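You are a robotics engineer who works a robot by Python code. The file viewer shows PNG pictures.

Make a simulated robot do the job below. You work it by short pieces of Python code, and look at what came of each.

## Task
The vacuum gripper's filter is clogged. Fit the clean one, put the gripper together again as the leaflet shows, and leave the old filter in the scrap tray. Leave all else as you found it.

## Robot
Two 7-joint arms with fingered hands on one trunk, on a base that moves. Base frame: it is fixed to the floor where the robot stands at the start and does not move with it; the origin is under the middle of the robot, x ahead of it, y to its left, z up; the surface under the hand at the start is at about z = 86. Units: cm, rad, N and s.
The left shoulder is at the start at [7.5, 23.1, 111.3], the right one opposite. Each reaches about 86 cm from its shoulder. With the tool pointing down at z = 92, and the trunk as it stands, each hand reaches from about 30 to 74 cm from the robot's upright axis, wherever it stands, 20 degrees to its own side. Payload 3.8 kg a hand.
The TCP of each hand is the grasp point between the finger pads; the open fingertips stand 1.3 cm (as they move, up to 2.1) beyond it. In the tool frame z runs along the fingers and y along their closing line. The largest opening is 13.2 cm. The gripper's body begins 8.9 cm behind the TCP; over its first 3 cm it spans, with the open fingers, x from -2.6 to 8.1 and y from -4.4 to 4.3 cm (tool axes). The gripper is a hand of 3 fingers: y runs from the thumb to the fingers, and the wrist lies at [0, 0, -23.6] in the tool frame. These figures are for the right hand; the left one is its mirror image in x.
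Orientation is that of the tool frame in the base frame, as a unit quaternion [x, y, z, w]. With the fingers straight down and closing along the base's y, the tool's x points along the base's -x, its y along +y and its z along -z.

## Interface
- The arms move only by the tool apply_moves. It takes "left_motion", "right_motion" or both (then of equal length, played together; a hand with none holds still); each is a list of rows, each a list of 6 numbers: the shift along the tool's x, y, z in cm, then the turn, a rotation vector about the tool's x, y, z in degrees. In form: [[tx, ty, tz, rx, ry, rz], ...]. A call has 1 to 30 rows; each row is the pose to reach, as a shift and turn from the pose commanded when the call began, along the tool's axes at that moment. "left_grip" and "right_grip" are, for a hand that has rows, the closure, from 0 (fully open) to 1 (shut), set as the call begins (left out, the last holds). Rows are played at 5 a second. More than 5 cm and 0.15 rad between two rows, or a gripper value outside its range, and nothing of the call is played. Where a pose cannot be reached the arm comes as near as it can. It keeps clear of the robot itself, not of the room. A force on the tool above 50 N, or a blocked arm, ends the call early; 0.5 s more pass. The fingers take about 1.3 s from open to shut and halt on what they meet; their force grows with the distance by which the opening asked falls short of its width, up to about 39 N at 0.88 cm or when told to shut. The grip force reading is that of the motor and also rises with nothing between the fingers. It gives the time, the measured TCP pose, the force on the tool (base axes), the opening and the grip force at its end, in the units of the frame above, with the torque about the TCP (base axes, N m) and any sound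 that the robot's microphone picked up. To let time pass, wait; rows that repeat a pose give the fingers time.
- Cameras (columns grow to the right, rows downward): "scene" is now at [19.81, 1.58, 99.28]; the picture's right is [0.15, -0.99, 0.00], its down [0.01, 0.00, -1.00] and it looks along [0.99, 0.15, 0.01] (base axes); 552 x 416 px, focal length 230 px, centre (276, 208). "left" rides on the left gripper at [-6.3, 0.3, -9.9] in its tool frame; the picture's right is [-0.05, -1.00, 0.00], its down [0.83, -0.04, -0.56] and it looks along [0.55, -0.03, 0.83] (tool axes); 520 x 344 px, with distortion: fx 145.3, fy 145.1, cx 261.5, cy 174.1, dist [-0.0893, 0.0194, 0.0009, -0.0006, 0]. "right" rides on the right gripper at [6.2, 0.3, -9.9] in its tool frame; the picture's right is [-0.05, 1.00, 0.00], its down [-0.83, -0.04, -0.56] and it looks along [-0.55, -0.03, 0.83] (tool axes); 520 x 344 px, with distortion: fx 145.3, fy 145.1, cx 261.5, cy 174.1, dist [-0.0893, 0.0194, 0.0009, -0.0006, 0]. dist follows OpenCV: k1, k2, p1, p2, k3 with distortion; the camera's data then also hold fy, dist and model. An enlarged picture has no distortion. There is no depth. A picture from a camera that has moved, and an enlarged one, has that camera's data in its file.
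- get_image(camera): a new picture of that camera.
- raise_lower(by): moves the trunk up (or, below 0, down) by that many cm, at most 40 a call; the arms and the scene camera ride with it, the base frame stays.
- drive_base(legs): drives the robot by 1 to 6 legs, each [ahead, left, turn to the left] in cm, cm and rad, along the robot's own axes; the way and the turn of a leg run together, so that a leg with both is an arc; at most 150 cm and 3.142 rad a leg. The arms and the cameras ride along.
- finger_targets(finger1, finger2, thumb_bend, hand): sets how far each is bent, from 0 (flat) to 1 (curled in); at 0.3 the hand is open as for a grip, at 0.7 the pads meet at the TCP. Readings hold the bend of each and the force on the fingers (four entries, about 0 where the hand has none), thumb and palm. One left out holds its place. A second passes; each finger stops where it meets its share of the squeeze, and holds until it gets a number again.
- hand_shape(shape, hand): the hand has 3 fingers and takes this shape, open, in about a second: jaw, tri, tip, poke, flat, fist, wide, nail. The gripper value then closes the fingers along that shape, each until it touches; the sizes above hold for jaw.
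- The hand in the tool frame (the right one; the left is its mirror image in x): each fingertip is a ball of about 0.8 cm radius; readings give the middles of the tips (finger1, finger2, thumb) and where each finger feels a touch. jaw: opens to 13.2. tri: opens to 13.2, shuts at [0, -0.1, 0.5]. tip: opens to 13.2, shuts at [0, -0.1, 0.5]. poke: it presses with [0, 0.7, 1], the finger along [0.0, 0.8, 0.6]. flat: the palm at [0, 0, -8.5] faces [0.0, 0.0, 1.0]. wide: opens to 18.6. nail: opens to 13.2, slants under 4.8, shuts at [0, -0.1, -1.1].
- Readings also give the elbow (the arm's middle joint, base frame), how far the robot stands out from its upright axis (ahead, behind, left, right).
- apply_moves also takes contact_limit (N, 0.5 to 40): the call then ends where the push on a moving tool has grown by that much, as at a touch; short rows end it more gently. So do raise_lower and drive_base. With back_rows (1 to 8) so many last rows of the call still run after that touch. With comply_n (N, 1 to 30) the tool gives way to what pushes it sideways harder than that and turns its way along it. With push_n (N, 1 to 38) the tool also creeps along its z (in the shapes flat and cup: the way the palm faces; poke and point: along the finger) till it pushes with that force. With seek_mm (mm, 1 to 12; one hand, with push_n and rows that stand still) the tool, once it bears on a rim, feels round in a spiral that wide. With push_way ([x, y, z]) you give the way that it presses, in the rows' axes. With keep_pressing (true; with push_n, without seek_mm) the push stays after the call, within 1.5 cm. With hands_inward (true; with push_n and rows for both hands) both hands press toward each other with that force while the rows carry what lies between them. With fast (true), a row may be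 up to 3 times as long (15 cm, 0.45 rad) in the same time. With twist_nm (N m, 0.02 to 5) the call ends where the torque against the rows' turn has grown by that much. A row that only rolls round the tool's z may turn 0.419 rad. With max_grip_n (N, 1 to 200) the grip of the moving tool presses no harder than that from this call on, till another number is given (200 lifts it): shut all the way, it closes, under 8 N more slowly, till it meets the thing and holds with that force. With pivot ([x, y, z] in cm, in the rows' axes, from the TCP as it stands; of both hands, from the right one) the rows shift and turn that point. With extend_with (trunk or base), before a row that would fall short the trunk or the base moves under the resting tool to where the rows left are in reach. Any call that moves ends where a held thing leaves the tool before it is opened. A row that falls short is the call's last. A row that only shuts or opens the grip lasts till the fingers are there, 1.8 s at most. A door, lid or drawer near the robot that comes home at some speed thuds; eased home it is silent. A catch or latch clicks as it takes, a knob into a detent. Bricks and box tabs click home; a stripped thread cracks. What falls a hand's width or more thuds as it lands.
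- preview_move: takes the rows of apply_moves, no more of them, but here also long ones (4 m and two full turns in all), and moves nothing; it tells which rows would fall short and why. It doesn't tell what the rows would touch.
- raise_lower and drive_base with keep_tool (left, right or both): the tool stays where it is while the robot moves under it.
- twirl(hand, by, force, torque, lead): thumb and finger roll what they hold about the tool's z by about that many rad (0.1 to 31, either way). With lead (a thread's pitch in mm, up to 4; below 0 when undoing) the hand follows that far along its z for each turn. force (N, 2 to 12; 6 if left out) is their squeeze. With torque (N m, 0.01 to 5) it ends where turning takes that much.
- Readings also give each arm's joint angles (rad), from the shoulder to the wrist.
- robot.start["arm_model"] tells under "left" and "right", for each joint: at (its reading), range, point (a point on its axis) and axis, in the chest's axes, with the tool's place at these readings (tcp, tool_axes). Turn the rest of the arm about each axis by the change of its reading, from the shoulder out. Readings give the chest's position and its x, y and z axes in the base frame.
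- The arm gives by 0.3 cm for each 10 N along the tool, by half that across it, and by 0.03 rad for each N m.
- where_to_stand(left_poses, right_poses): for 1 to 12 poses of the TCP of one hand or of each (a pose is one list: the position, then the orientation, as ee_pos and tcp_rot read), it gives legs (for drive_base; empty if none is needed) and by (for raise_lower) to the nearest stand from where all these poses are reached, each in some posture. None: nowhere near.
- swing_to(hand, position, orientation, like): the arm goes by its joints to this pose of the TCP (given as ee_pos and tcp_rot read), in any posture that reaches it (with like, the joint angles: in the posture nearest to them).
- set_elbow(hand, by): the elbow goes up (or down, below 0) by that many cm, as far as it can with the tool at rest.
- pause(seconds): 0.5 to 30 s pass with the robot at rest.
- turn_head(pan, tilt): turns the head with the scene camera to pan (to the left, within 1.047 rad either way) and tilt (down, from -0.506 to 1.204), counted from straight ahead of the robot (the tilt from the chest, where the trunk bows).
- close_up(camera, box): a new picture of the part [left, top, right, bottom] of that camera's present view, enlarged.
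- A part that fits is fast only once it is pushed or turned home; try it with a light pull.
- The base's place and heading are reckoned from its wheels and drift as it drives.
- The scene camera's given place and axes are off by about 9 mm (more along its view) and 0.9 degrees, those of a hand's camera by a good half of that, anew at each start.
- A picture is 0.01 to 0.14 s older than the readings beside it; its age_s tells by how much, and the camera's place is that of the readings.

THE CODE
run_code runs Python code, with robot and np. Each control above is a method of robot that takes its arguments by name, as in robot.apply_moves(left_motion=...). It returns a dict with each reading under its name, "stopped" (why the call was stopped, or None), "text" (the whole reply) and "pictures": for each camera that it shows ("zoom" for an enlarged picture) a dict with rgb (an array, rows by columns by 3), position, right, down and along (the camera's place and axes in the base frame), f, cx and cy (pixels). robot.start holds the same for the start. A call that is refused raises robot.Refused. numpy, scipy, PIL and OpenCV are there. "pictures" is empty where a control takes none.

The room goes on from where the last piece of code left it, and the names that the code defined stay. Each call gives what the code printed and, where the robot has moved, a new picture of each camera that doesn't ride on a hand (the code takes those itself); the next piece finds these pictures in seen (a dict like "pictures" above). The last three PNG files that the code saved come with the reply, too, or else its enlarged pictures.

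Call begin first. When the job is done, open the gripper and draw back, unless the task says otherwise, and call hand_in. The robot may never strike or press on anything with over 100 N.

Request:
begin()

```text
The code runs in /workdir/runs/start0.
time: 0.0
left_ee_pos: [35.35, 25.98, 120.9]
left_tcp_rot: [0.0, 1.0, -0.001, 0.001]
left_ft_force: [-0.7, 0.3, 0.6]
left_moment: [0.0, -0.01, 0.01]
left_opening: 13.19
left_grip_force: 0.1
left_shape: jaw
left_bend: [0.3, 0.3, 0.3]
left_finger forces: [0.0, 0.1, 0.0, 0.0, 0.1, 0.0]
left_fingertips: [[-1.21, 7.45, 0.57], [1.27, 7.31, 0.51], [0.01, -7.57, 0.31]]
left_joint angles: [2.96, 1.504, -1.686, 1.791, -0.794, 2.011, -0.572]
left_elbow: [19.59, 46.8, 129.79]
right_ee_pos: [37.06, -3.61, 111.67]
right_tcp_rot: [0.0, 1.0, 0.0, 0.0]
right_ft_force: [0.5, 1.2, -0.2]
right_moment: [0.03, 0.0, 0.01]
right_opening: 13.19
right_grip_force: 0.1
right_shape: jaw
right_bend: [0.3, 0.3, 0.3]
right_finger forces: [0.1, 0.0, 0.0, 0.1, 0.0, 0.0]
right_fingertips: [[1.21, 7.43, 0.49], [-1.18, 7.49, 0.41], [0.0, -7.51, 0.39]]
right_joint angles: [2.236, 0.789, -0.852, 1.815, 2.047, -2.011, 0.136]
right_elbow: [37.94, -29.9, 121.45]
trunk travel left (down, up): [-38.8, 9.3]
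robot x, y, heading: [0.06, 0.01, -0.003]
stands out: [45.2, 28.0, 53.9, 36.7]
chest position: [3.66, 0.07, 108.8]
chest axes: [[0.9042, 0.0, -0.4272], [0.0, 1.0, 0.0], [0.4272, 0.0, 0.9042]]
head pan, tilt: [0.155, -0.012]
at 0 s; pictures: scene
```

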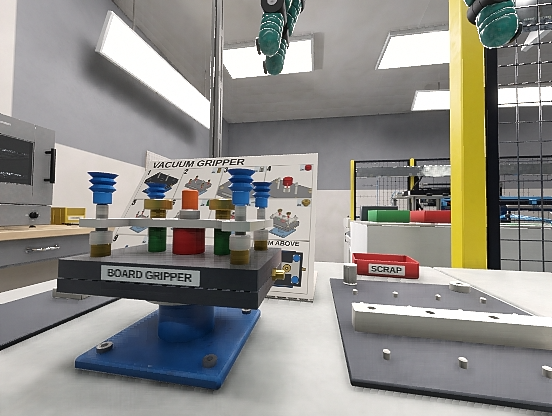

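```python
from PIL import Image
import cv2
print(robot.start.keys())
print(robot.start['arm_model'])
def save(p,name,scale=1):
    im=Image.fromarray(np.asarray(p['rgb']).astype(np.uint8))
    if scale!=1: im=im.resize((int(im.width*scale),int(im.height*scale)),Image.LANCZOS)
    im.save(name)
r=robot.get_image(camera='left'); print(r['text']); save(r['pictures']['left'],'l.png',2)
r=robot.get_image(camera='right'); save(r['pictures']['right'],'r.png',2)
print({k:v for k,v in r['pictures']['right'].items() if k!='rgb'})
r=robot.close_up(camera='scene',box=[130,140,330,310]); save(r['pictures']['zoom'],'z.png')
print({k:v for k,v in r['pictures']['zoom'].items() if k!='rgb'}, r['pictures']['zoom']['rgb'].shape)
```

```text
dict_keys(['stopped', 'text', 'time', 'left_ee_pos', 'left_tcp_rot', 'left_ft_force', 'left_moment', 'left_opening', 'left_grip_force', 'left_shape', 'left_bend', 'left_finger forces', 'left_fingertips', 'left_joint angles', 'left_elbow', 'right_ee_pos', 'right_tcp_rot', 'right_ft_force', 'right_moment', 'right_opening', 'right_grip_force', 'right_shape', 'right_bend', 'right_finger forces', 'right_fingertips', 'right_joint angles', 'right_elbow', 'trunk travel left (down, up)', 'robot x, y, heading', 'stands out', 'chest position', 'chest axes', 'head pan, tilt', 'pictures', 'arm_model'])
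{'left': {'at': [2.96008, 1.50447, -1.68634, 1.79053, -0.79343, 2.00992, -0.57177], 'range': [[-1.15192, 2.96706], [-0.40143, 2.56563], [-2.56563, 2.56563], [0.03491, 2.51327], [-2.86234, 2.86234], [-2.00713, 2.00713], [-3.00197, 3.00197]], 'point': [[2.0, 17.39, 0.0], [2.37, 23.1, 3.87], [2.99, 30.72, 9.79], [5.28, 46.71, 25.82], [8.13, 41.35, 33.73], [13.39, 25.96, 45.77], [15.75, 25.95, 40.8]], 'axis': [[0.0, -0.9553, -0.2955], [-0.9836, -0.0534, 0.1725], [-0.0647, -0.7879, -0.6125], [0.9576, 0.1238, -0.2603], [-0.26, 0.7605, -0.595], [0.7602, 0.5411, 0.3595], [-0.4283, 0.0014, 0.9036]], 'slides': [False, False, False, False, False, False, False], 'tcp': [23.51, 25.93, 24.42], 'tool_axes': [[-0.9036, 0.0001, -0.4283], [0.0007, 1.0, -0.0013], [0.4283, -0.0014, -0.9036]]}, 'right': {'at': [2.23629, 0.78941, -0.85207, 1.81479, 2.0471, -2.0101, 0.13596], 'range': [[-1.15192, 2.96706], [-0.40143, 2.56563], [-2.56563, 2.56563], [0.03491, 2.51327], [-2.86234, 2.86234], [-2.00713, 2.00713], [-3.00197, 3.00197]], 'point': [[2.0, -17.39, 0.0], [3.6, -23.32, 3.15], [10.32, -26.1, 9.53], [25.61, -30.08, 25.92], [24.73, -21.76, 31.34], [18.82, -3.62, 38.08], [21.17, -3.62, 33.11]], 'axis': [[0.0, -0.9553, 0.2955], [0.6175, -0.2324, -0.7514], [0.6942, -0.2881, 0.6596], [-0.7083, -0.4366, 0.5547], [-0.2921, 0.8966, 0.3328], [0.8959, 0.1347, 0.4233], [0.4271, 0.0005, -0.9042]], 'slides': [False, False, False, False, False, False, False], 'tcp': [28.91, -3.61, 16.71], 'tool_axes': [[-0.9042, 0.0009, -0.4271], [0.0006, 1.0, 0.0008], [0.4271, 0.0005, -0.9042]]}}
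taken
{'position': array([ 30.78,  -3.4 , 121.55]), 'right': array([0.0546, 0.9985, 0.0012]), 'down': array([ 0.8306, -0.0461,  0.555 ]), 'along': array([ 0.5543, -0.0293, -0.8319]), 'f': 145.3, 'cx': 261.5, 'cy': 174.1, 'fy': 145.1, 'dist': array([-0.0893,  0.0194,  0.0009, -0.0006,  0.    ]), 'model': 'radial', 'age_s': 0.018}
{'position': array([19.81,  1.58, 99.28]), 'right': array([ 0.1542, -0.988 ,  0.    ]), 'down': array([ 0.012 ,  0.0019, -0.9999]), 'along': array([0.988 , 0.1542, 0.0122]), 'f': 563.1, 'cx': 388.6, 'cy': 166.4, 'age_s': 0.027} (416, 552, 3)
at 0 s; pictures: l.png, r.png, z.png
```

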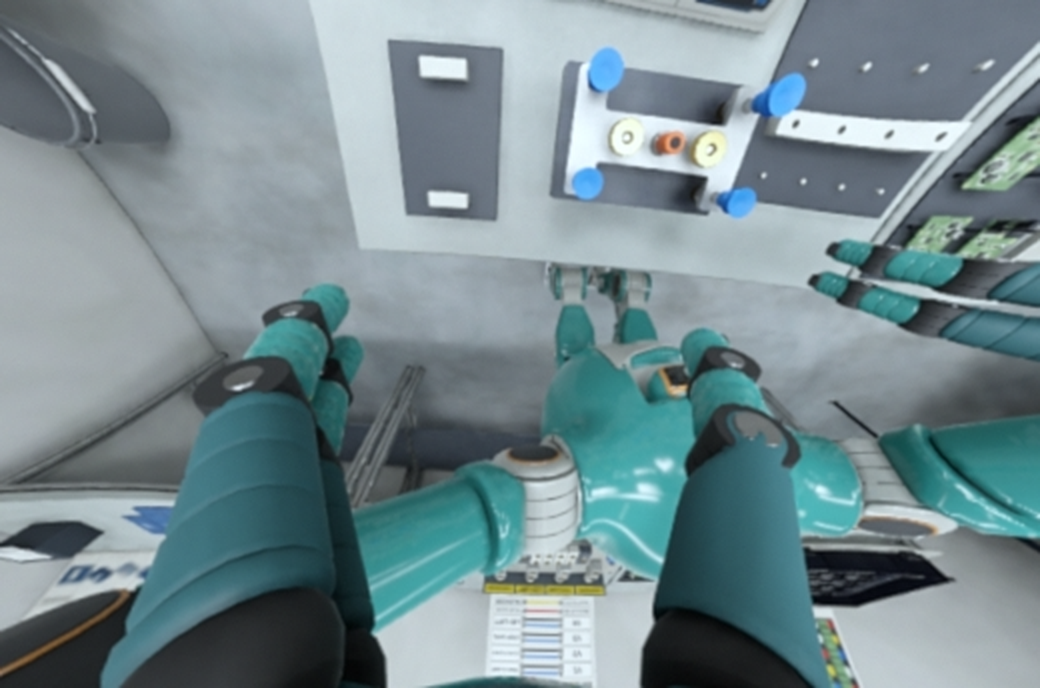

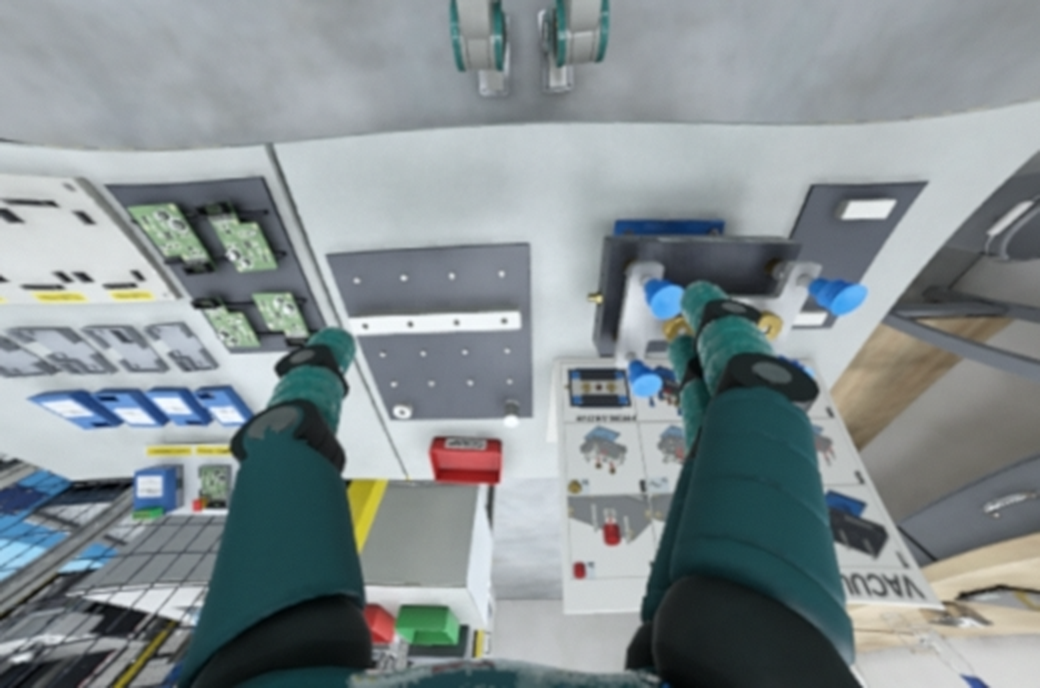

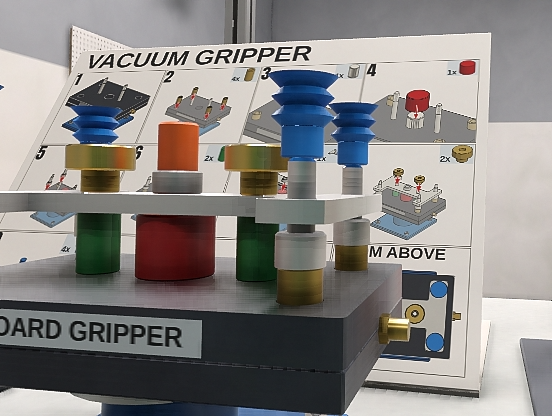

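```python
def zoom(cam,box,name,rot=False,scale=1):
    r=robot.close_up(camera=cam,box=[int(b) for b in box]); p=r['pictures']['zoom']
    im=Image.fromarray(np.asarray(p['rgb']).astype(np.uint8))
    if scale!=1: im=im.resize((int(im.width*scale),int(im.height*scale)),Image.LANCZOS)
    if rot: im=im.rotate(180)
    im.save(name); return p
p=zoom('right',[270,170,470,310],'a.png',True,2)
print(p['rgb'].shape)
p=zoom('right',[150,110,290,250],'b.png',True,2)
p=zoom('left',[260,10,420,120],'c.png',False,2)
```

```text
(347, 520, 3)
at 0 s; pictures: a.png, b.png, c.png
```

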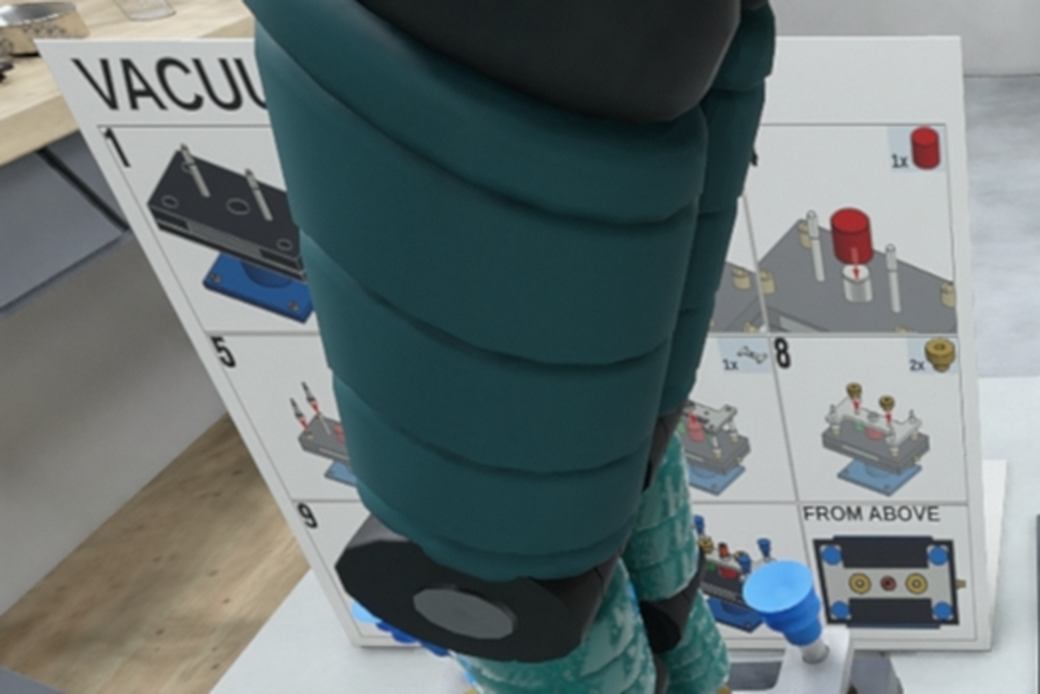

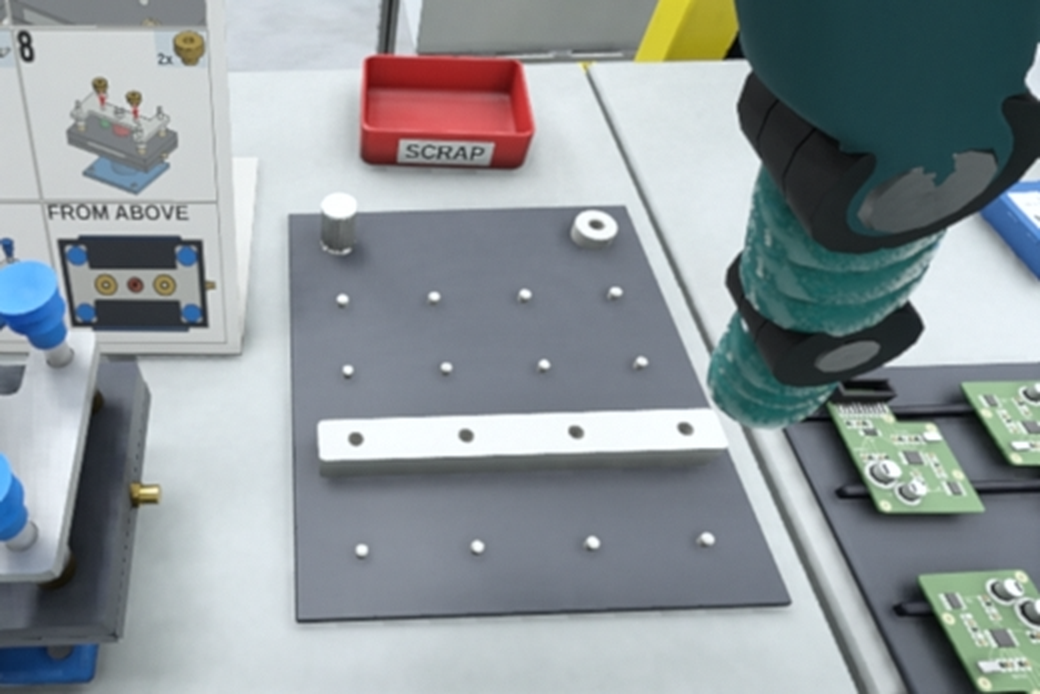

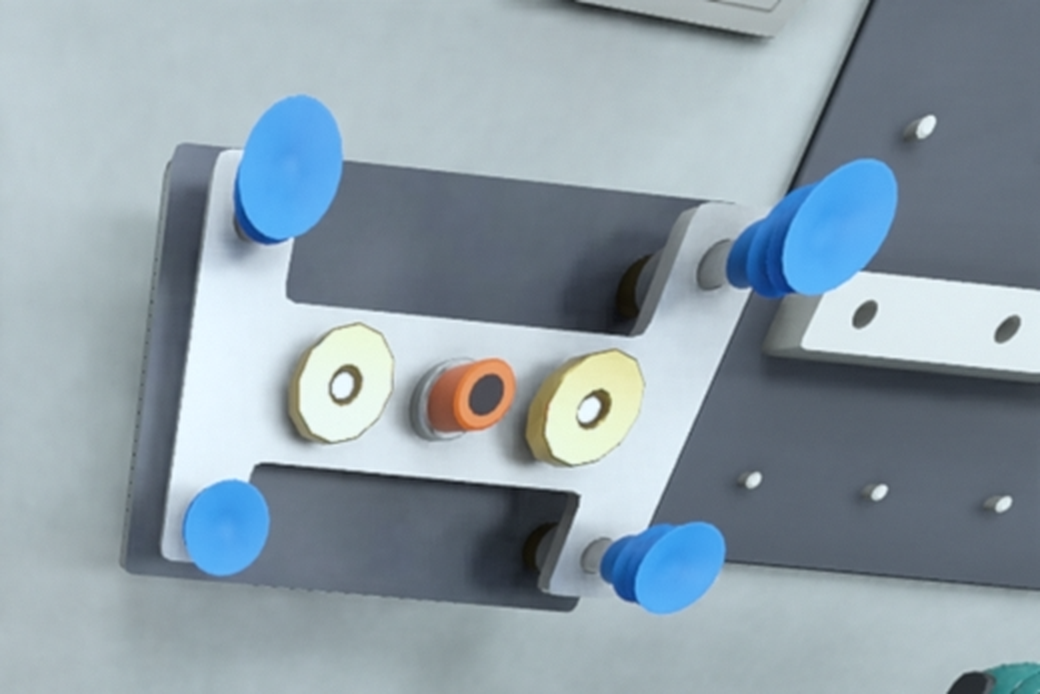

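```python
from scipy.spatial.transform import Rotation as Rot
S={'last':robot.start}
def upd(r):
    if 'left_ee_pos' in r: S['last']=r
    return r
def pose(h):
    r=S['last']; return np.array(r[h+'_ee_pos'],float), Rot.from_quat(r[h+'_tcp_rot'])
def brief(r,h):
    ks=['ee_pos','tcp_rot','ft_force','moment','opening','grip_force']
    print(h,'t',r.get('time'),'stop:',r.get('stopped'),'|',' '.join(f"{k}={r.get(h+'_'+k)}" for k in ks))
    known=('time','left_','right_','trunk','robot x','stands','chest','head')
    ex=[l for l in r['text'].split('\n') if not l.startswith(known)]
    if ex: print('   >',' / '.join(ex))
def rows_to(h,pos,R=None,step=4.0,astep=0.12,n=None,p0R0=None):
    p0,R0=pose(h) if p0R0 is None else p0R0
    if R is None: R=R0
    d=R0.inv().apply(np.array(pos,float)-p0); rv=(R0.inv()*R).as_rotvec()
    if n is None: n=int(max(1,np.ceil(np.linalg.norm(d)/step),np.ceil(np.linalg.norm(rv)/astep)))
    return [list(map(float,np.r_[d*(i/n),np.degrees(rv*(i/n))])) for i in range(1,n+1)]
def mv(h,pos=None,R=None,step=3.0,astep=0.12,grip=None,quiet=False,hold=0,**kw):
    if pos is None: pos=pose(h)[0]
    rows=rows_to(h,pos,R,step,astep)
    if len(rows)+hold>30:
        rows=rows_to(h,pos,R,n=30-hold)
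    rows+= [rows[-1]]*hold
    a={h+'_motion':rows}
    if grip is not None: a[h+'_grip']=grip
    r=upd(robot.apply_moves(**a,**kw))
    if not quiet: brief(r,h)
    return r
DOWN=Rot.from_quat([0,1,0,0])
def down(yaw=0,pitch=0):
    # yaw about base z (deg); pitch about base y applied first (negative: fingers tilt forward)
    return Rot.from_euler('z',yaw,degrees=True)*Rot.from_euler('y',pitch,degrees=True)*DOWN
def pv(h,pos,R=None):
    r=robot.preview_move(**{h+'_motion':rows_to(h,pos,R,n=6)}); print(r['text'])
def img(cam,name=None,scale=2,rot=False):
    p=robot.get_image(camera=cam)['pictures'][cam]
    if name:
        im=Image.fromarray(np.asarray(p['rgb']).astype(np.uint8)); im=im.resize((im.width*scale,im.height*scale),Image.LANCZOS)
        if rot: im=im.rotate(180)
        im.save(name)
    return p
pv('left',[35,42,121],DOWN)
pv('right',[42,15,119],DOWN)
```

```text
left hand would fall short: row 1, 2, 3, 4, 5, 6 (row 1: joint 1, 6 at its end (1 is at the shoulder); short by 2.4 cm and 0.0 rad; another posture of the arm reaches the last pose; with extend_with the robot looks for a place from which the rows are in reach)
left fingertips at the last pose, as now bent (base frame): [[36.3, 49.4, 120.5], [33.9, 49.4, 120.5], [35.1, 34.5, 120.6]]
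every row is in reach
right fingertips at the last pose, as now bent (base frame): [[40.8, 22.4, 118.4], [43.2, 22.4, 118.4], [42.0, 7.5, 118.5]]
at 0 s; pictures: scene
```

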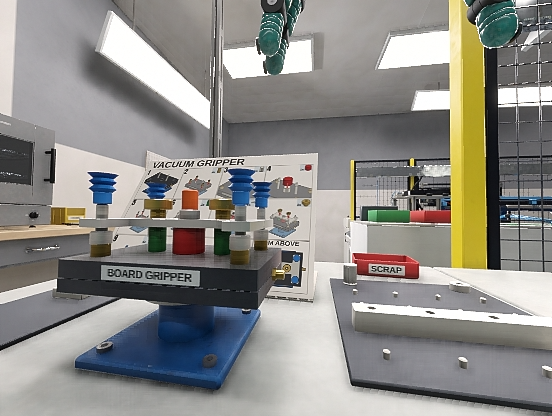

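```python
r=upd(robot.raise_lower(by=9)); print(r['text'])
```

```text
time: 1.7
left_ee_pos: [35.66, 25.81, 129.53]
left_tcp_rot: [0.0, 1.0, -0.001, 0.0]
left_ft_force: [-0.2, 0.0, -0.1]
left_moment: [-0.01, 0.03, -0.01]
left_opening: 13.19
left_grip_force: 0.0
left_shape: jaw
left_bend: [0.3, 0.3, 0.3]
left_finger forces: [0.1, 0.0, 0.0, 0.0, 0.1, 0.0]
left_fingertips: [[-1.21, 7.45, 0.57], [1.27, 7.31, 0.51], [0.01, -7.57, 0.31]]
left_joint angles: [2.354, 1.379, -1.428, 1.653, -0.902, 2.004, -0.658]
left_elbow: [17.4, 45.16, 139.12]
right_ee_pos: [37.31, -3.58, 120.39]
right_tcp_rot: [0.002, 1.0, -0.001, -0.004]
right_ft_force: [-0.6, -0.6, 0.3]
right_moment: [-0.02, 0.0, 0.04]
right_opening: 13.19
right_grip_force: 0.0
right_shape: jaw
right_bend: [0.3, 0.3, 0.3]
right_finger forces: [0.0, 0.0, 0.0, 0.1, 0.0, 0.0]
right_fingertips: [[1.21, 7.43, 0.49], [-1.18, 7.49, 0.41], [0.0, -7.51, 0.39]]
right_joint angles: [1.915, 0.698, -0.874, 1.653, 1.936, -2.012, -0.056]
right_elbow: [33.02, -30.04, 130.54]
trunk travel left (down, up): [-47.8, 0.3]
robot x, y, heading: [0.07, 0.01, -0.003]
stands out: [44.5, 28.0, 52.4, 36.8]
chest position: [-1.17, -0.07, 117.96]
chest axes: [[0.9894, -0.0001, -0.1453], [0.0001, 1.0, -0.0001], [0.1453, 0.0001, 0.9894]]
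head pan, tilt: [0.155, -0.012]
at 2 s; pictures: scene
```

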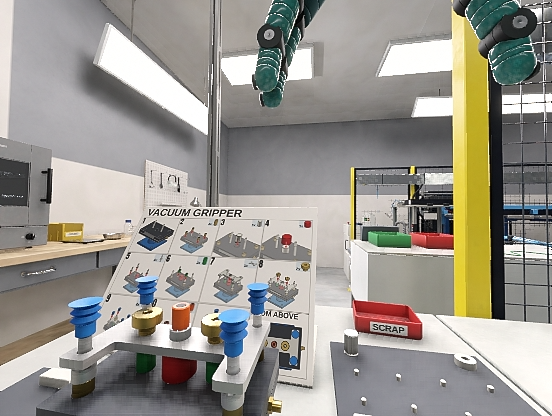

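```python
print({k:v for k,v in seen['scene'].items() if k!='rgb'})
p=zoom('scene',[115,205,225,290],'a.png',False,2)
p=zoom('scene',[210,205,320,290],'b.png',False,2)
p=zoom('scene',[100,250,230,340],'c.png',False,2)
```

```text
{'position': array([ 21.11,   1.59, 111.14]), 'right': array([ 1.541e-01, -9.880e-01, -2.000e-04]), 'down': array([ 0.0104,  0.0018, -0.9999]), 'along': array([0.988 , 0.1541, 0.0106]), 'f': 230.1, 'cx': 276.0, 'cy': 208.0, 'age_s': 0.032}
at 2 s; pictures: a.png, b.png, c.png
```

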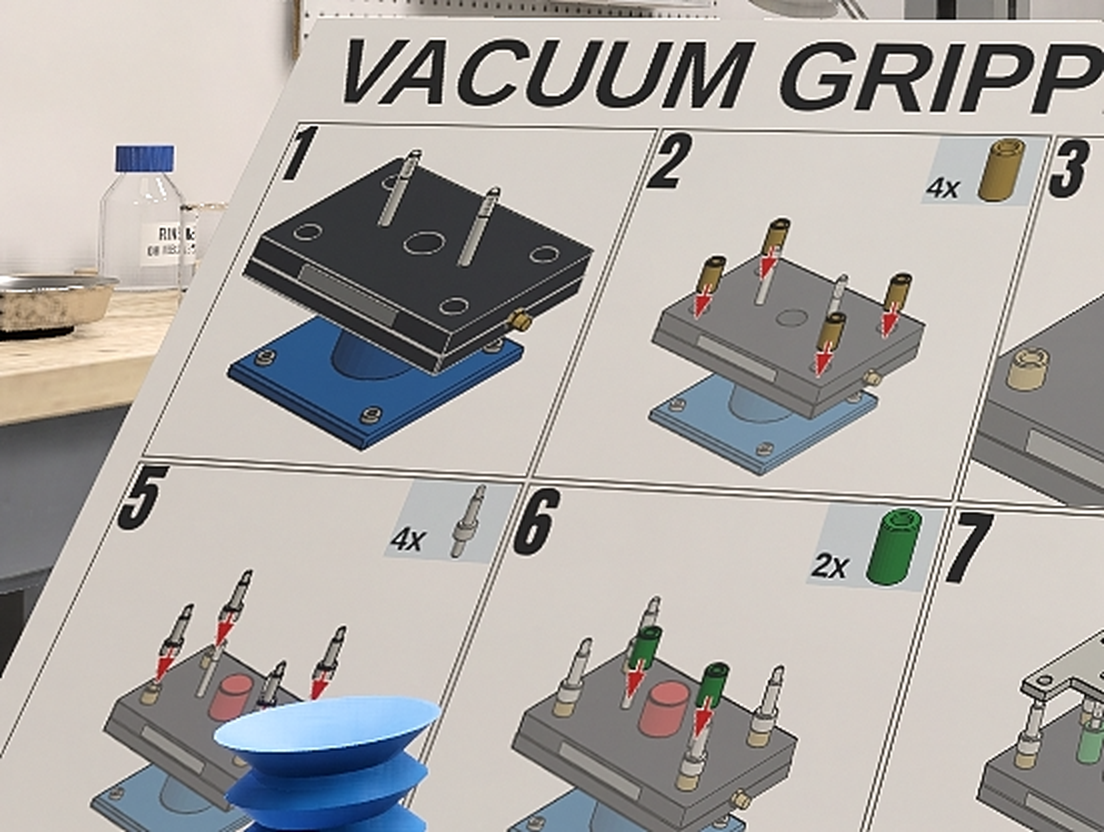

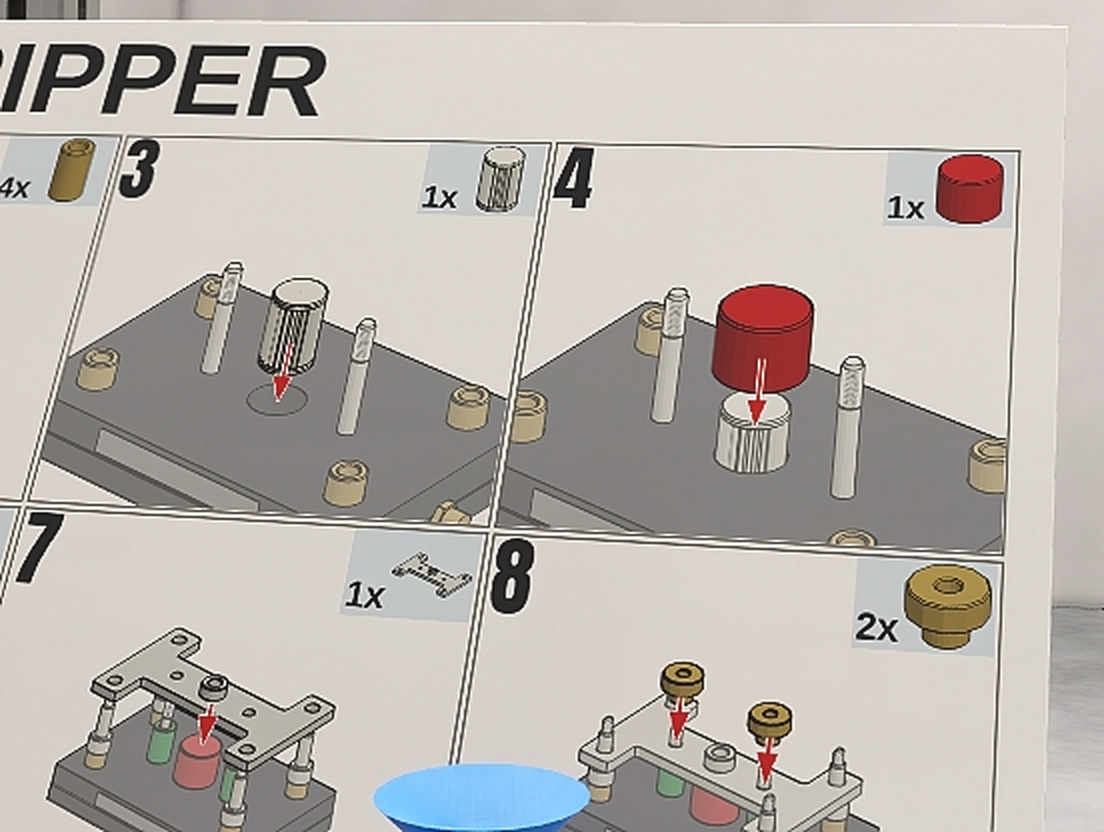

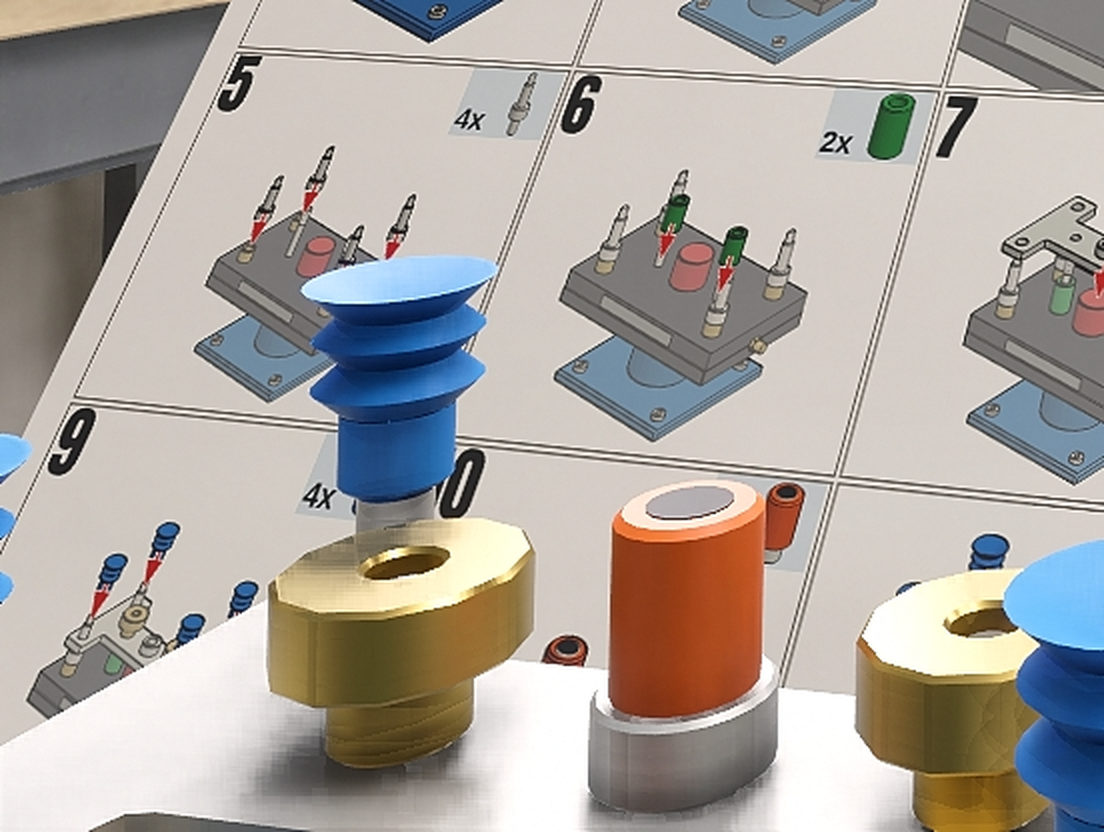

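```python
import time
pv('left',[36,42,122],DOWN)
pv('left',[36,42,115],DOWN)
pv('right',[42,15,119],DOWN)
pv('right',[48,15,114],DOWN)
```

```text
every row is in reach
left fingertips at the last pose, as now bent (base frame): [[37.0, 49.5, 121.8], [34.6, 49.5, 121.8], [35.8, 34.6, 121.9]]
every row is in reach
left fingertips at the last pose, as now bent (base frame): [[37.0, 49.5, 114.8], [34.6, 49.5, 114.8], [35.8, 34.6, 114.9]]
every row is in reach
right fingertips at the last pose, as now bent (base frame): [[40.4, 22.4, 118.8], [42.8, 22.4, 118.8], [41.7, 7.5, 118.9]]
every row is in reach
right fingertips at the last pose, as now bent (base frame): [[46.5, 22.4, 113.8], [48.9, 22.4, 113.8], [47.7, 7.5, 113.9]]
at 2 s; pictures: scene
```

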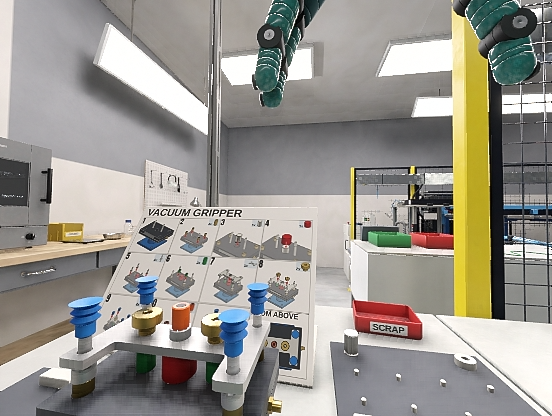

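```python
r=mv('left',[36,44,120],DOWN)
r=mv('right',[42,17,119],DOWN)
P=[]
p=img('right','r.png',2,True); P.append(p)
```

```text
left t 3.6 stop: None | ee_pos=[35.63, 44.19, 120.18] tcp_rot=[0.0, 1.0, -0.001, 0.002] ft_force=[0.0, -0.6, 0.0] moment=[0.0, 0.0, 0.0] opening=13.19 grip_force=0.1
   > left joints allow a turn about the tool's z of: [1.745, -4.189]
right t 5.8 stop: None | ee_pos=[41.91, 16.77, 119.17] tcp_rot=[0.001, 1.0, -0.001, -0.001] ft_force=[0.1, -0.1, -0.7] moment=[0.03, -0.01, 0.02] opening=13.19 grip_force=0.1
   > right joints allow a turn about the tool's z of: [3.491, -2.618]
at 6 s; pictures: scene, r.png
```

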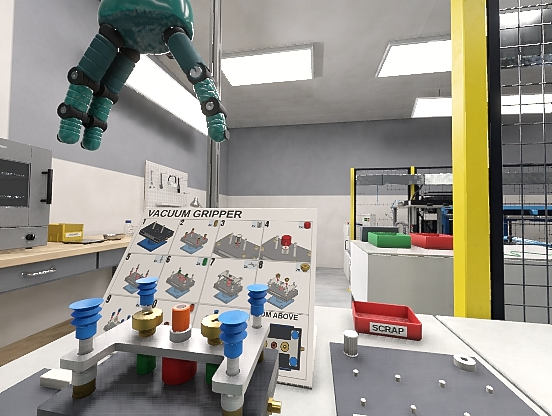

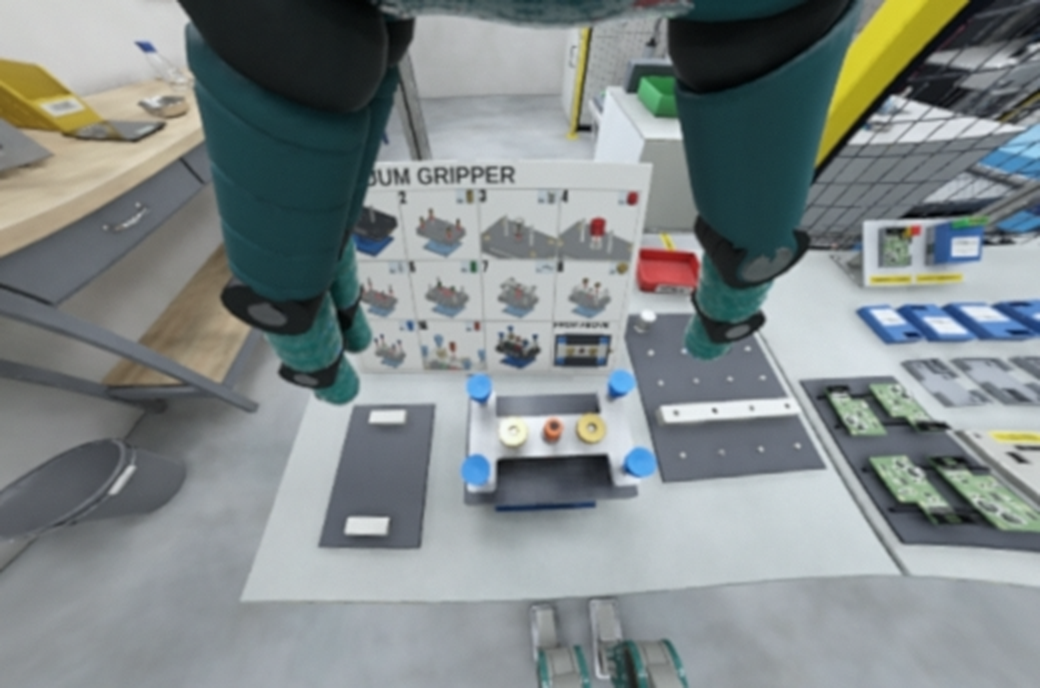

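```python
def Z(cam,c,w,name,rot=None,scale=2):
    # zoom about centre c (raw px), width w px
    if rot is None: rot=(cam=='right')
    asp=344/520 if cam!='scene' else 416/552
    return zoom(cam,[c[0]-w/2,c[1]-w*asp/2,c[0]+w/2,c[1]+w*asp/2],name,rot,scale)
def raw(u,v): return (520-u/2,344-v/2)
p=Z('right',raw(430,345),80,'a.png')
p=Z('right',raw(550,345),80,'b.png')
p=Z('right',raw(555,440),115,'c.png')
```

```text
at 6 s; pictures: a.png, b.png, c.png
```

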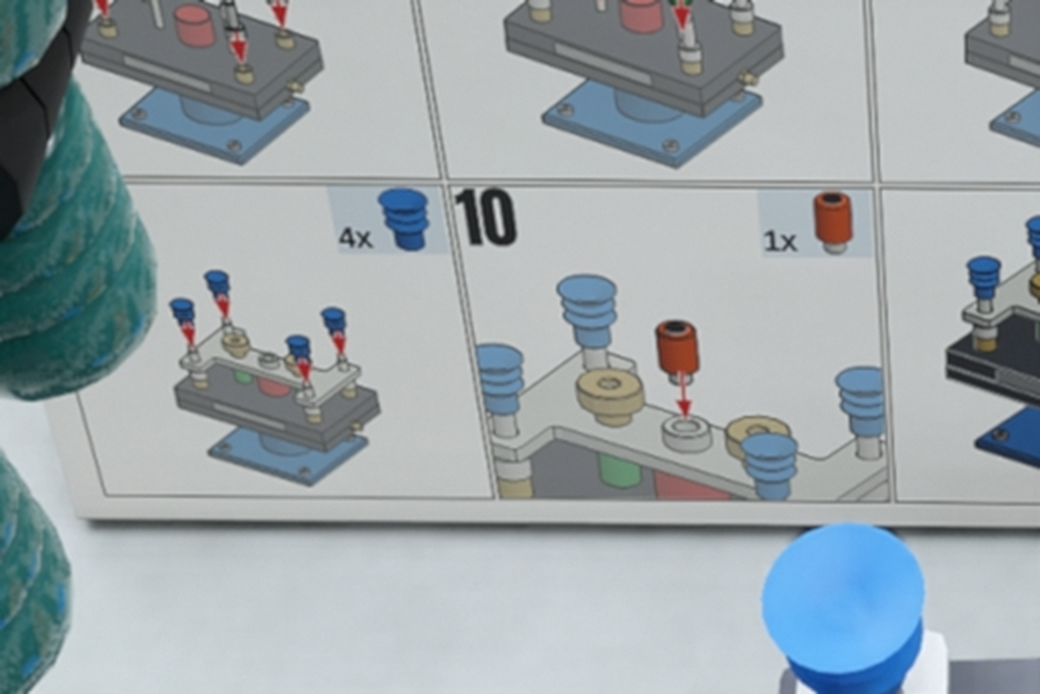

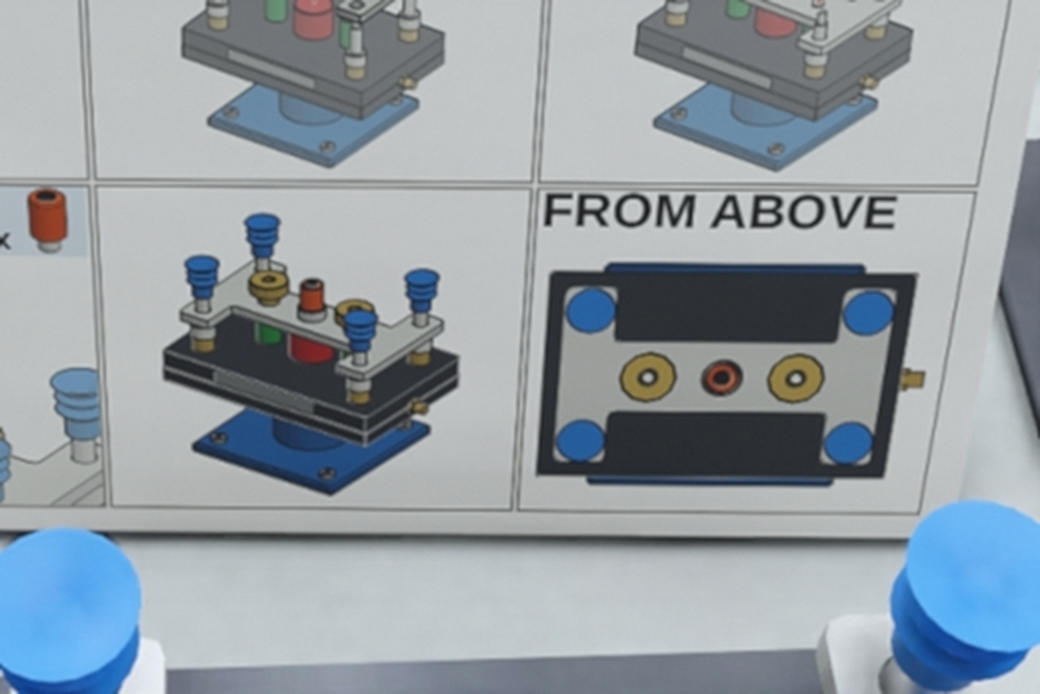

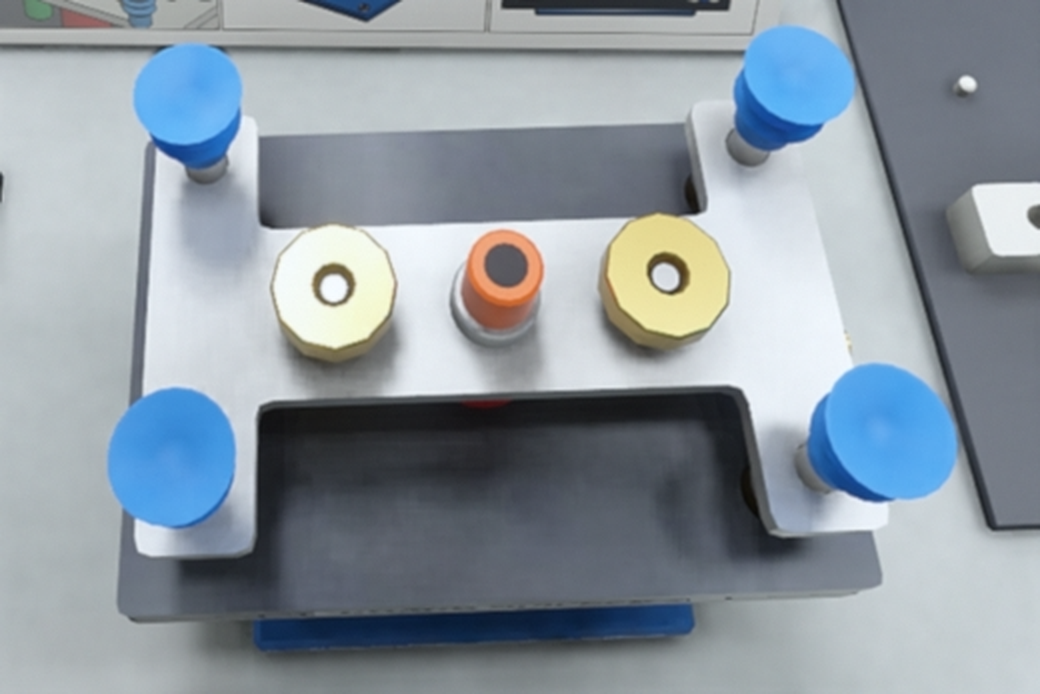

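```python
def ray(p,u,v):
    fy=p.get('fy',p['f'])
    x=(u-p['cx'])/p['f']; y=(v-p['cy'])/fy
    if p.get('dist') is not None and np.any(np.asarray(p['dist'])!=0):
        K=np.array([[p['f'],0,p['cx']],[0,fy,p['cy']],[0,0,1]])
        x,y=cv2.undistortPoints(np.array([[[u,v]]],float),K,np.asarray(p['dist'],float))[0,0]
    d=x*np.asarray(p['right'])+y*np.asarray(p['down'])+np.asarray(p['along'])
    return np.asarray(p['position'],float), d/np.linalg.norm(d)
def proj(p,X):
    d=np.asarray(X,float)-np.asarray(p['position']); z=d@np.asarray(p['along'])
    x=d@np.asarray(p['right'])/z; y=d@np.asarray(p['down'])/z
    if p.get('dist') is not None:
        k1,k2,p1,p2,k3=p['dist']; r2=x*x+y*y; k=1+k1*r2+k2*r2*r2+k3*r2**3
        x,y=x*k+2*p1*x*y+p2*(r2+2*x*x), y*k+p1*(r2+2*y*y)+2*p2*x*y
    return np.array([p['cx']+p['f']*x,p['cy']+p.get('fy',p['f'])*y])
def tri(rays):
    A=np.zeros((3,3));b=np.zeros(3)
    for o,d in rays:
        M=np.eye(3)-np.outer(d,d);A+=M;b+=M@o
    X=np.linalg.solve(A,b)
    return X,[float(np.linalg.norm(np.cross(X-o,d))) for o,d in rays]
def atz(r_,z):
    o,d=r_; return o+d*(z-o[2])/d[2]
np.set_printoptions(precision=3,suppress=True,linewidth=150)
print({k:v for k,v in p.items() if k!='rgb'},p['rgb'].shape)
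def unrot(p,u,v,s=2):
    H,W=p['rgb'].shape[:2]; return (W-(u+.5)/s-.5+0, H-(v+.5)/s-.5)
sc=seen['scene']
fe={'cFL':((188,93),(147,279)),'cFR':((797,76),(259,286)),'cNL':((171,457),(85,302)),'cNR':((887,431),(235,314)),'nL':((334,284),(147,312)),'nR':((668,274),(213,320)),'sen':((505,266),(181,304))}
F={}
for k,(a,b) in fe.items():
    X,e=tri([ray(p,*unrot(p,*a)),ray(sc,*b)]); F[k]=X; print(k,X,np.round(e,2))
for k,a in {'filt':(646,316),'ring':(742,320),'p00':(683,455),'p03':(797,446),'h0':(677,412),'h3':(785,405),'tray':(668,270),'restF':(388,417),'restN':(367,526)}.items():
    print(k,atz(ray(P[0],*raw(*a)),87))
```

```text
{'position': array([ 35.56,  17.07, 129.13]), 'right': array([ 0.053,  0.999, -0.002]), 'down': array([ 0.831, -0.043,  0.554]), 'along': array([ 0.553, -0.032, -0.832]), 'f': 611.0, 'cx': 345.4, 'cy': 397.6, 'age_s': 0.045} (347, 520, 3)
cFL [ 46.918  20.702 103.169] [0.91 0.91]
cFR [ 46.792   6.771 103.185] [0.85 0.85]
cNL [ 39.199  20.784 103.259] [0.86 0.86]
cNR [ 39.14    6.966 103.339] [0.82 0.82]
nL [ 42.985  17.565 101.082] [0.94 0.94]
nR [ 42.801  10.185 101.064] [1.09 1.09]
sen [ 42.936  13.824 102.182] [0.9 0.9]
filt [67.678 -9.012 87.   ]
ring [ 65.875 -28.095  87.   ]
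p00 [42.586 -7.098 87.   ]
p03 [ 42.193 -25.429  87.   ]
h0 [48.943 -8.371 87.   ]
h3 [ 48.6   -27.128  87.   ]
tray [ 79.88  -17.858  87.   ]
restF [50.567 35.679 87.   ]
restN [36.092 36.057 87.   ]
at 6 s; pictures: none, as the robot has not moved
```

```python
def camnom(h):
    # nominal raw camera of hand from a fresh picture
    return robot.get_image(camera=h)['pictures'][h]
def ZX(cam,X,w,name=None,base=None,rot=None,scale=2):
    base=base or (camnom(cam))
    c=proj(base,X)
    W,H=(520,344) if cam!='scene' else (552,416)
    hh=w*H/W
    c=np.array([np.clip(c[0],w/2,W-w/2),np.clip(c[1],hh/2,H-hh/2)])
    box=[int(round(c[0]-w/2)),int(round(c[1]-hh/2)),int(round(c[0]+w/2)),int(round(c[1]+hh/2))]
    p=robot.close_up(camera=cam,box=box)['pictures']['zoom']
    if name:
        im=Image.fromarray(np.asarray(p['rgb']).astype(np.uint8)); im=im.resize((im.width*scale,im.height*scale),Image.LANCZOS)
        if rot if rot is not None else cam=='right': im=im.rotate(180)
        im.save(name)
    return p
CAL=[]
TG={'grip':[43,14,101],'leafA':[66,24,98],'leafB':[66,9,98],'bar':[48.7,-17,88],'far':[64,-17,87]}
def snap(h):
    base=camnom(h); d={'tcp':pose(h),'base':base,'z':{}}
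    for k,X in TG.items():
        c=proj(base,X); dd=np.array(X)-base['position']
        if dd@base['along']/np.linalg.norm(dd)>0.5 and 10<c[0]<510 and 10<c[1]<334:
            d['z'][k]=ZX(h,X,130,base=base)
    CAL.append(d); return d
snap('right')
for pos,yaw,pit in [([46,14,114],0,0),([44,4,114],35,0),([48,0,114],70,0),([44,-8,114],30,-15),([44,-12,112],0,0),([44,8,116],-25,0),([42,20,116],-40,0),([42,14,116],0,-20)]:
    r=mv('right',pos,down(yaw,pit)); d=snap('right'); print(list(d['z']))
def sheet(ims,name,cols=3):
    h=max(i.shape[0] for i in ims); w=max(i.shape[1] for i in ims)
    rows=(len(ims)+cols-1)//cols; A=np.zeros((rows*h,cols*w,3),np.uint8)
    for n,i in enumerate(ims): A[(n//cols)*h:(n//cols)*h+i.shape[0],(n%cols)*w:(n%cols)*w+i.shape[1]]=i
    Image.fromarray(A).save(name)
sheet([d['z']['grip']['rgb'] for d in CAL if 'grip' in d['z']],'a.png')
sheet([d['z']['bar']['rgb'] for d in CAL if 'bar' in d['z']],'b.png')
sheet([d['z']['leafB']['rgb'] for d in CAL if 'leafB' in d['z']],'c.png')
```

```text
right t 7.0 stop: None | ee_pos=[46.06, 14.15, 113.93] tcp_rot=[0.001, 1.0, -0.001, 0.0] ft_force=[0.4, -0.1, 0.2] moment=[-0.01, 0.0, 0.03] opening=13.19 grip_force=0.1
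   > right joints allow a turn about the tool's z of: [3.491, -2.443]
['grip', 'leafA', 'leafB', 'bar', 'far']
right t 8.6 stop: None | ee_pos=[43.85, 4.13, 113.76] tcp_rot=[-0.306, 0.952, 0.002, 0.001] ft_force=[-0.2, 0.4, 0.3] moment=[-0.05, 0.03, -0.02] opening=13.19 grip_force=0.1
   > right joints allow a turn about the tool's z of: [4.363, -2.094]
['grip', 'leafA', 'leafB', 'bar', 'far']
right t 10.0 stop: None | ee_pos=[48.14, -0.13, 114.28] tcp_rot=[-0.572, 0.82, 0.0, -0.002] ft_force=[0.7, -0.7, 0.9] moment=[-0.01, 0.0, 0.03] opening=13.19 grip_force=0.2
   > right joints allow a turn about the tool's z of: [5.061, -1.396]
['grip', 'leafA', 'leafB', 'bar', 'far']
right t 11.7 stop: None | ee_pos=[43.87, -7.95, 113.86] tcp_rot=[-0.256, 0.957, 0.037, 0.13] ft_force=[-0.5, 0.0, -0.1] moment=[0.0, 0.0, 0.01] opening=13.19 grip_force=0.1
   > right joints allow a turn about the tool's z of: [3.84, -2.269]
['grip', 'leafA', 'leafB', 'bar', 'far']
right t 13.2 stop: None | ee_pos=[44.12, -12.13, 111.92] tcp_rot=[0.001, 1.0, -0.003, -0.001] ft_force=[0.0, -0.6, -0.5] moment=[0.0, 0.03, -0.02] opening=13.19 grip_force=0.1
   > right joints allow a turn about the tool's z of: [3.491, -2.618]
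['grip', 'leafA', 'leafB', 'bar', 'far']
right t 15.1 stop: None | ee_pos=[43.86, 8.21, 116.05] tcp_rot=[0.216, 0.976, 0.0, 0.002] ft_force=[-0.2, 0.1, 0.5] moment=[0.0, -0.01, 0.05] opening=13.19 grip_force=0.0
   > right joints allow a turn about the tool's z of: [3.316, -3.142]
['grip', 'leafA', 'leafB', 'bar', 'far']
right t 16.6 stop: None | ee_pos=[42.14, 20.02, 116.34] tcp_rot=[0.343, 0.939, 0.0, -0.001] ft_force=[0.2, 0.1, -0.2] moment=[0.01, -0.02, 0.01] opening=13.19 grip_force=0.0
   > right joints allow a turn about the tool's z of: [2.793, -3.142]
['grip', 'leafA', 'leafB', 'bar', 'far']
right t 18.5 stop: None | ee_pos=[41.94, 13.9, 115.85] tcp_rot=[-0.003, 0.985, 0.001, 0.173] ft_force=[-0.3, 0.8, -0.8] moment=[0.04, 0.02, 0.02] opening=13.19 grip_force=0.1
   > right joints allow a turn about the tool's z of: [3.142, -2.967]
['grip', 'leafA', 'leafB', 'bar', 'far']
at 19 s; pictures: scene, a.png, b.png, c.png
```

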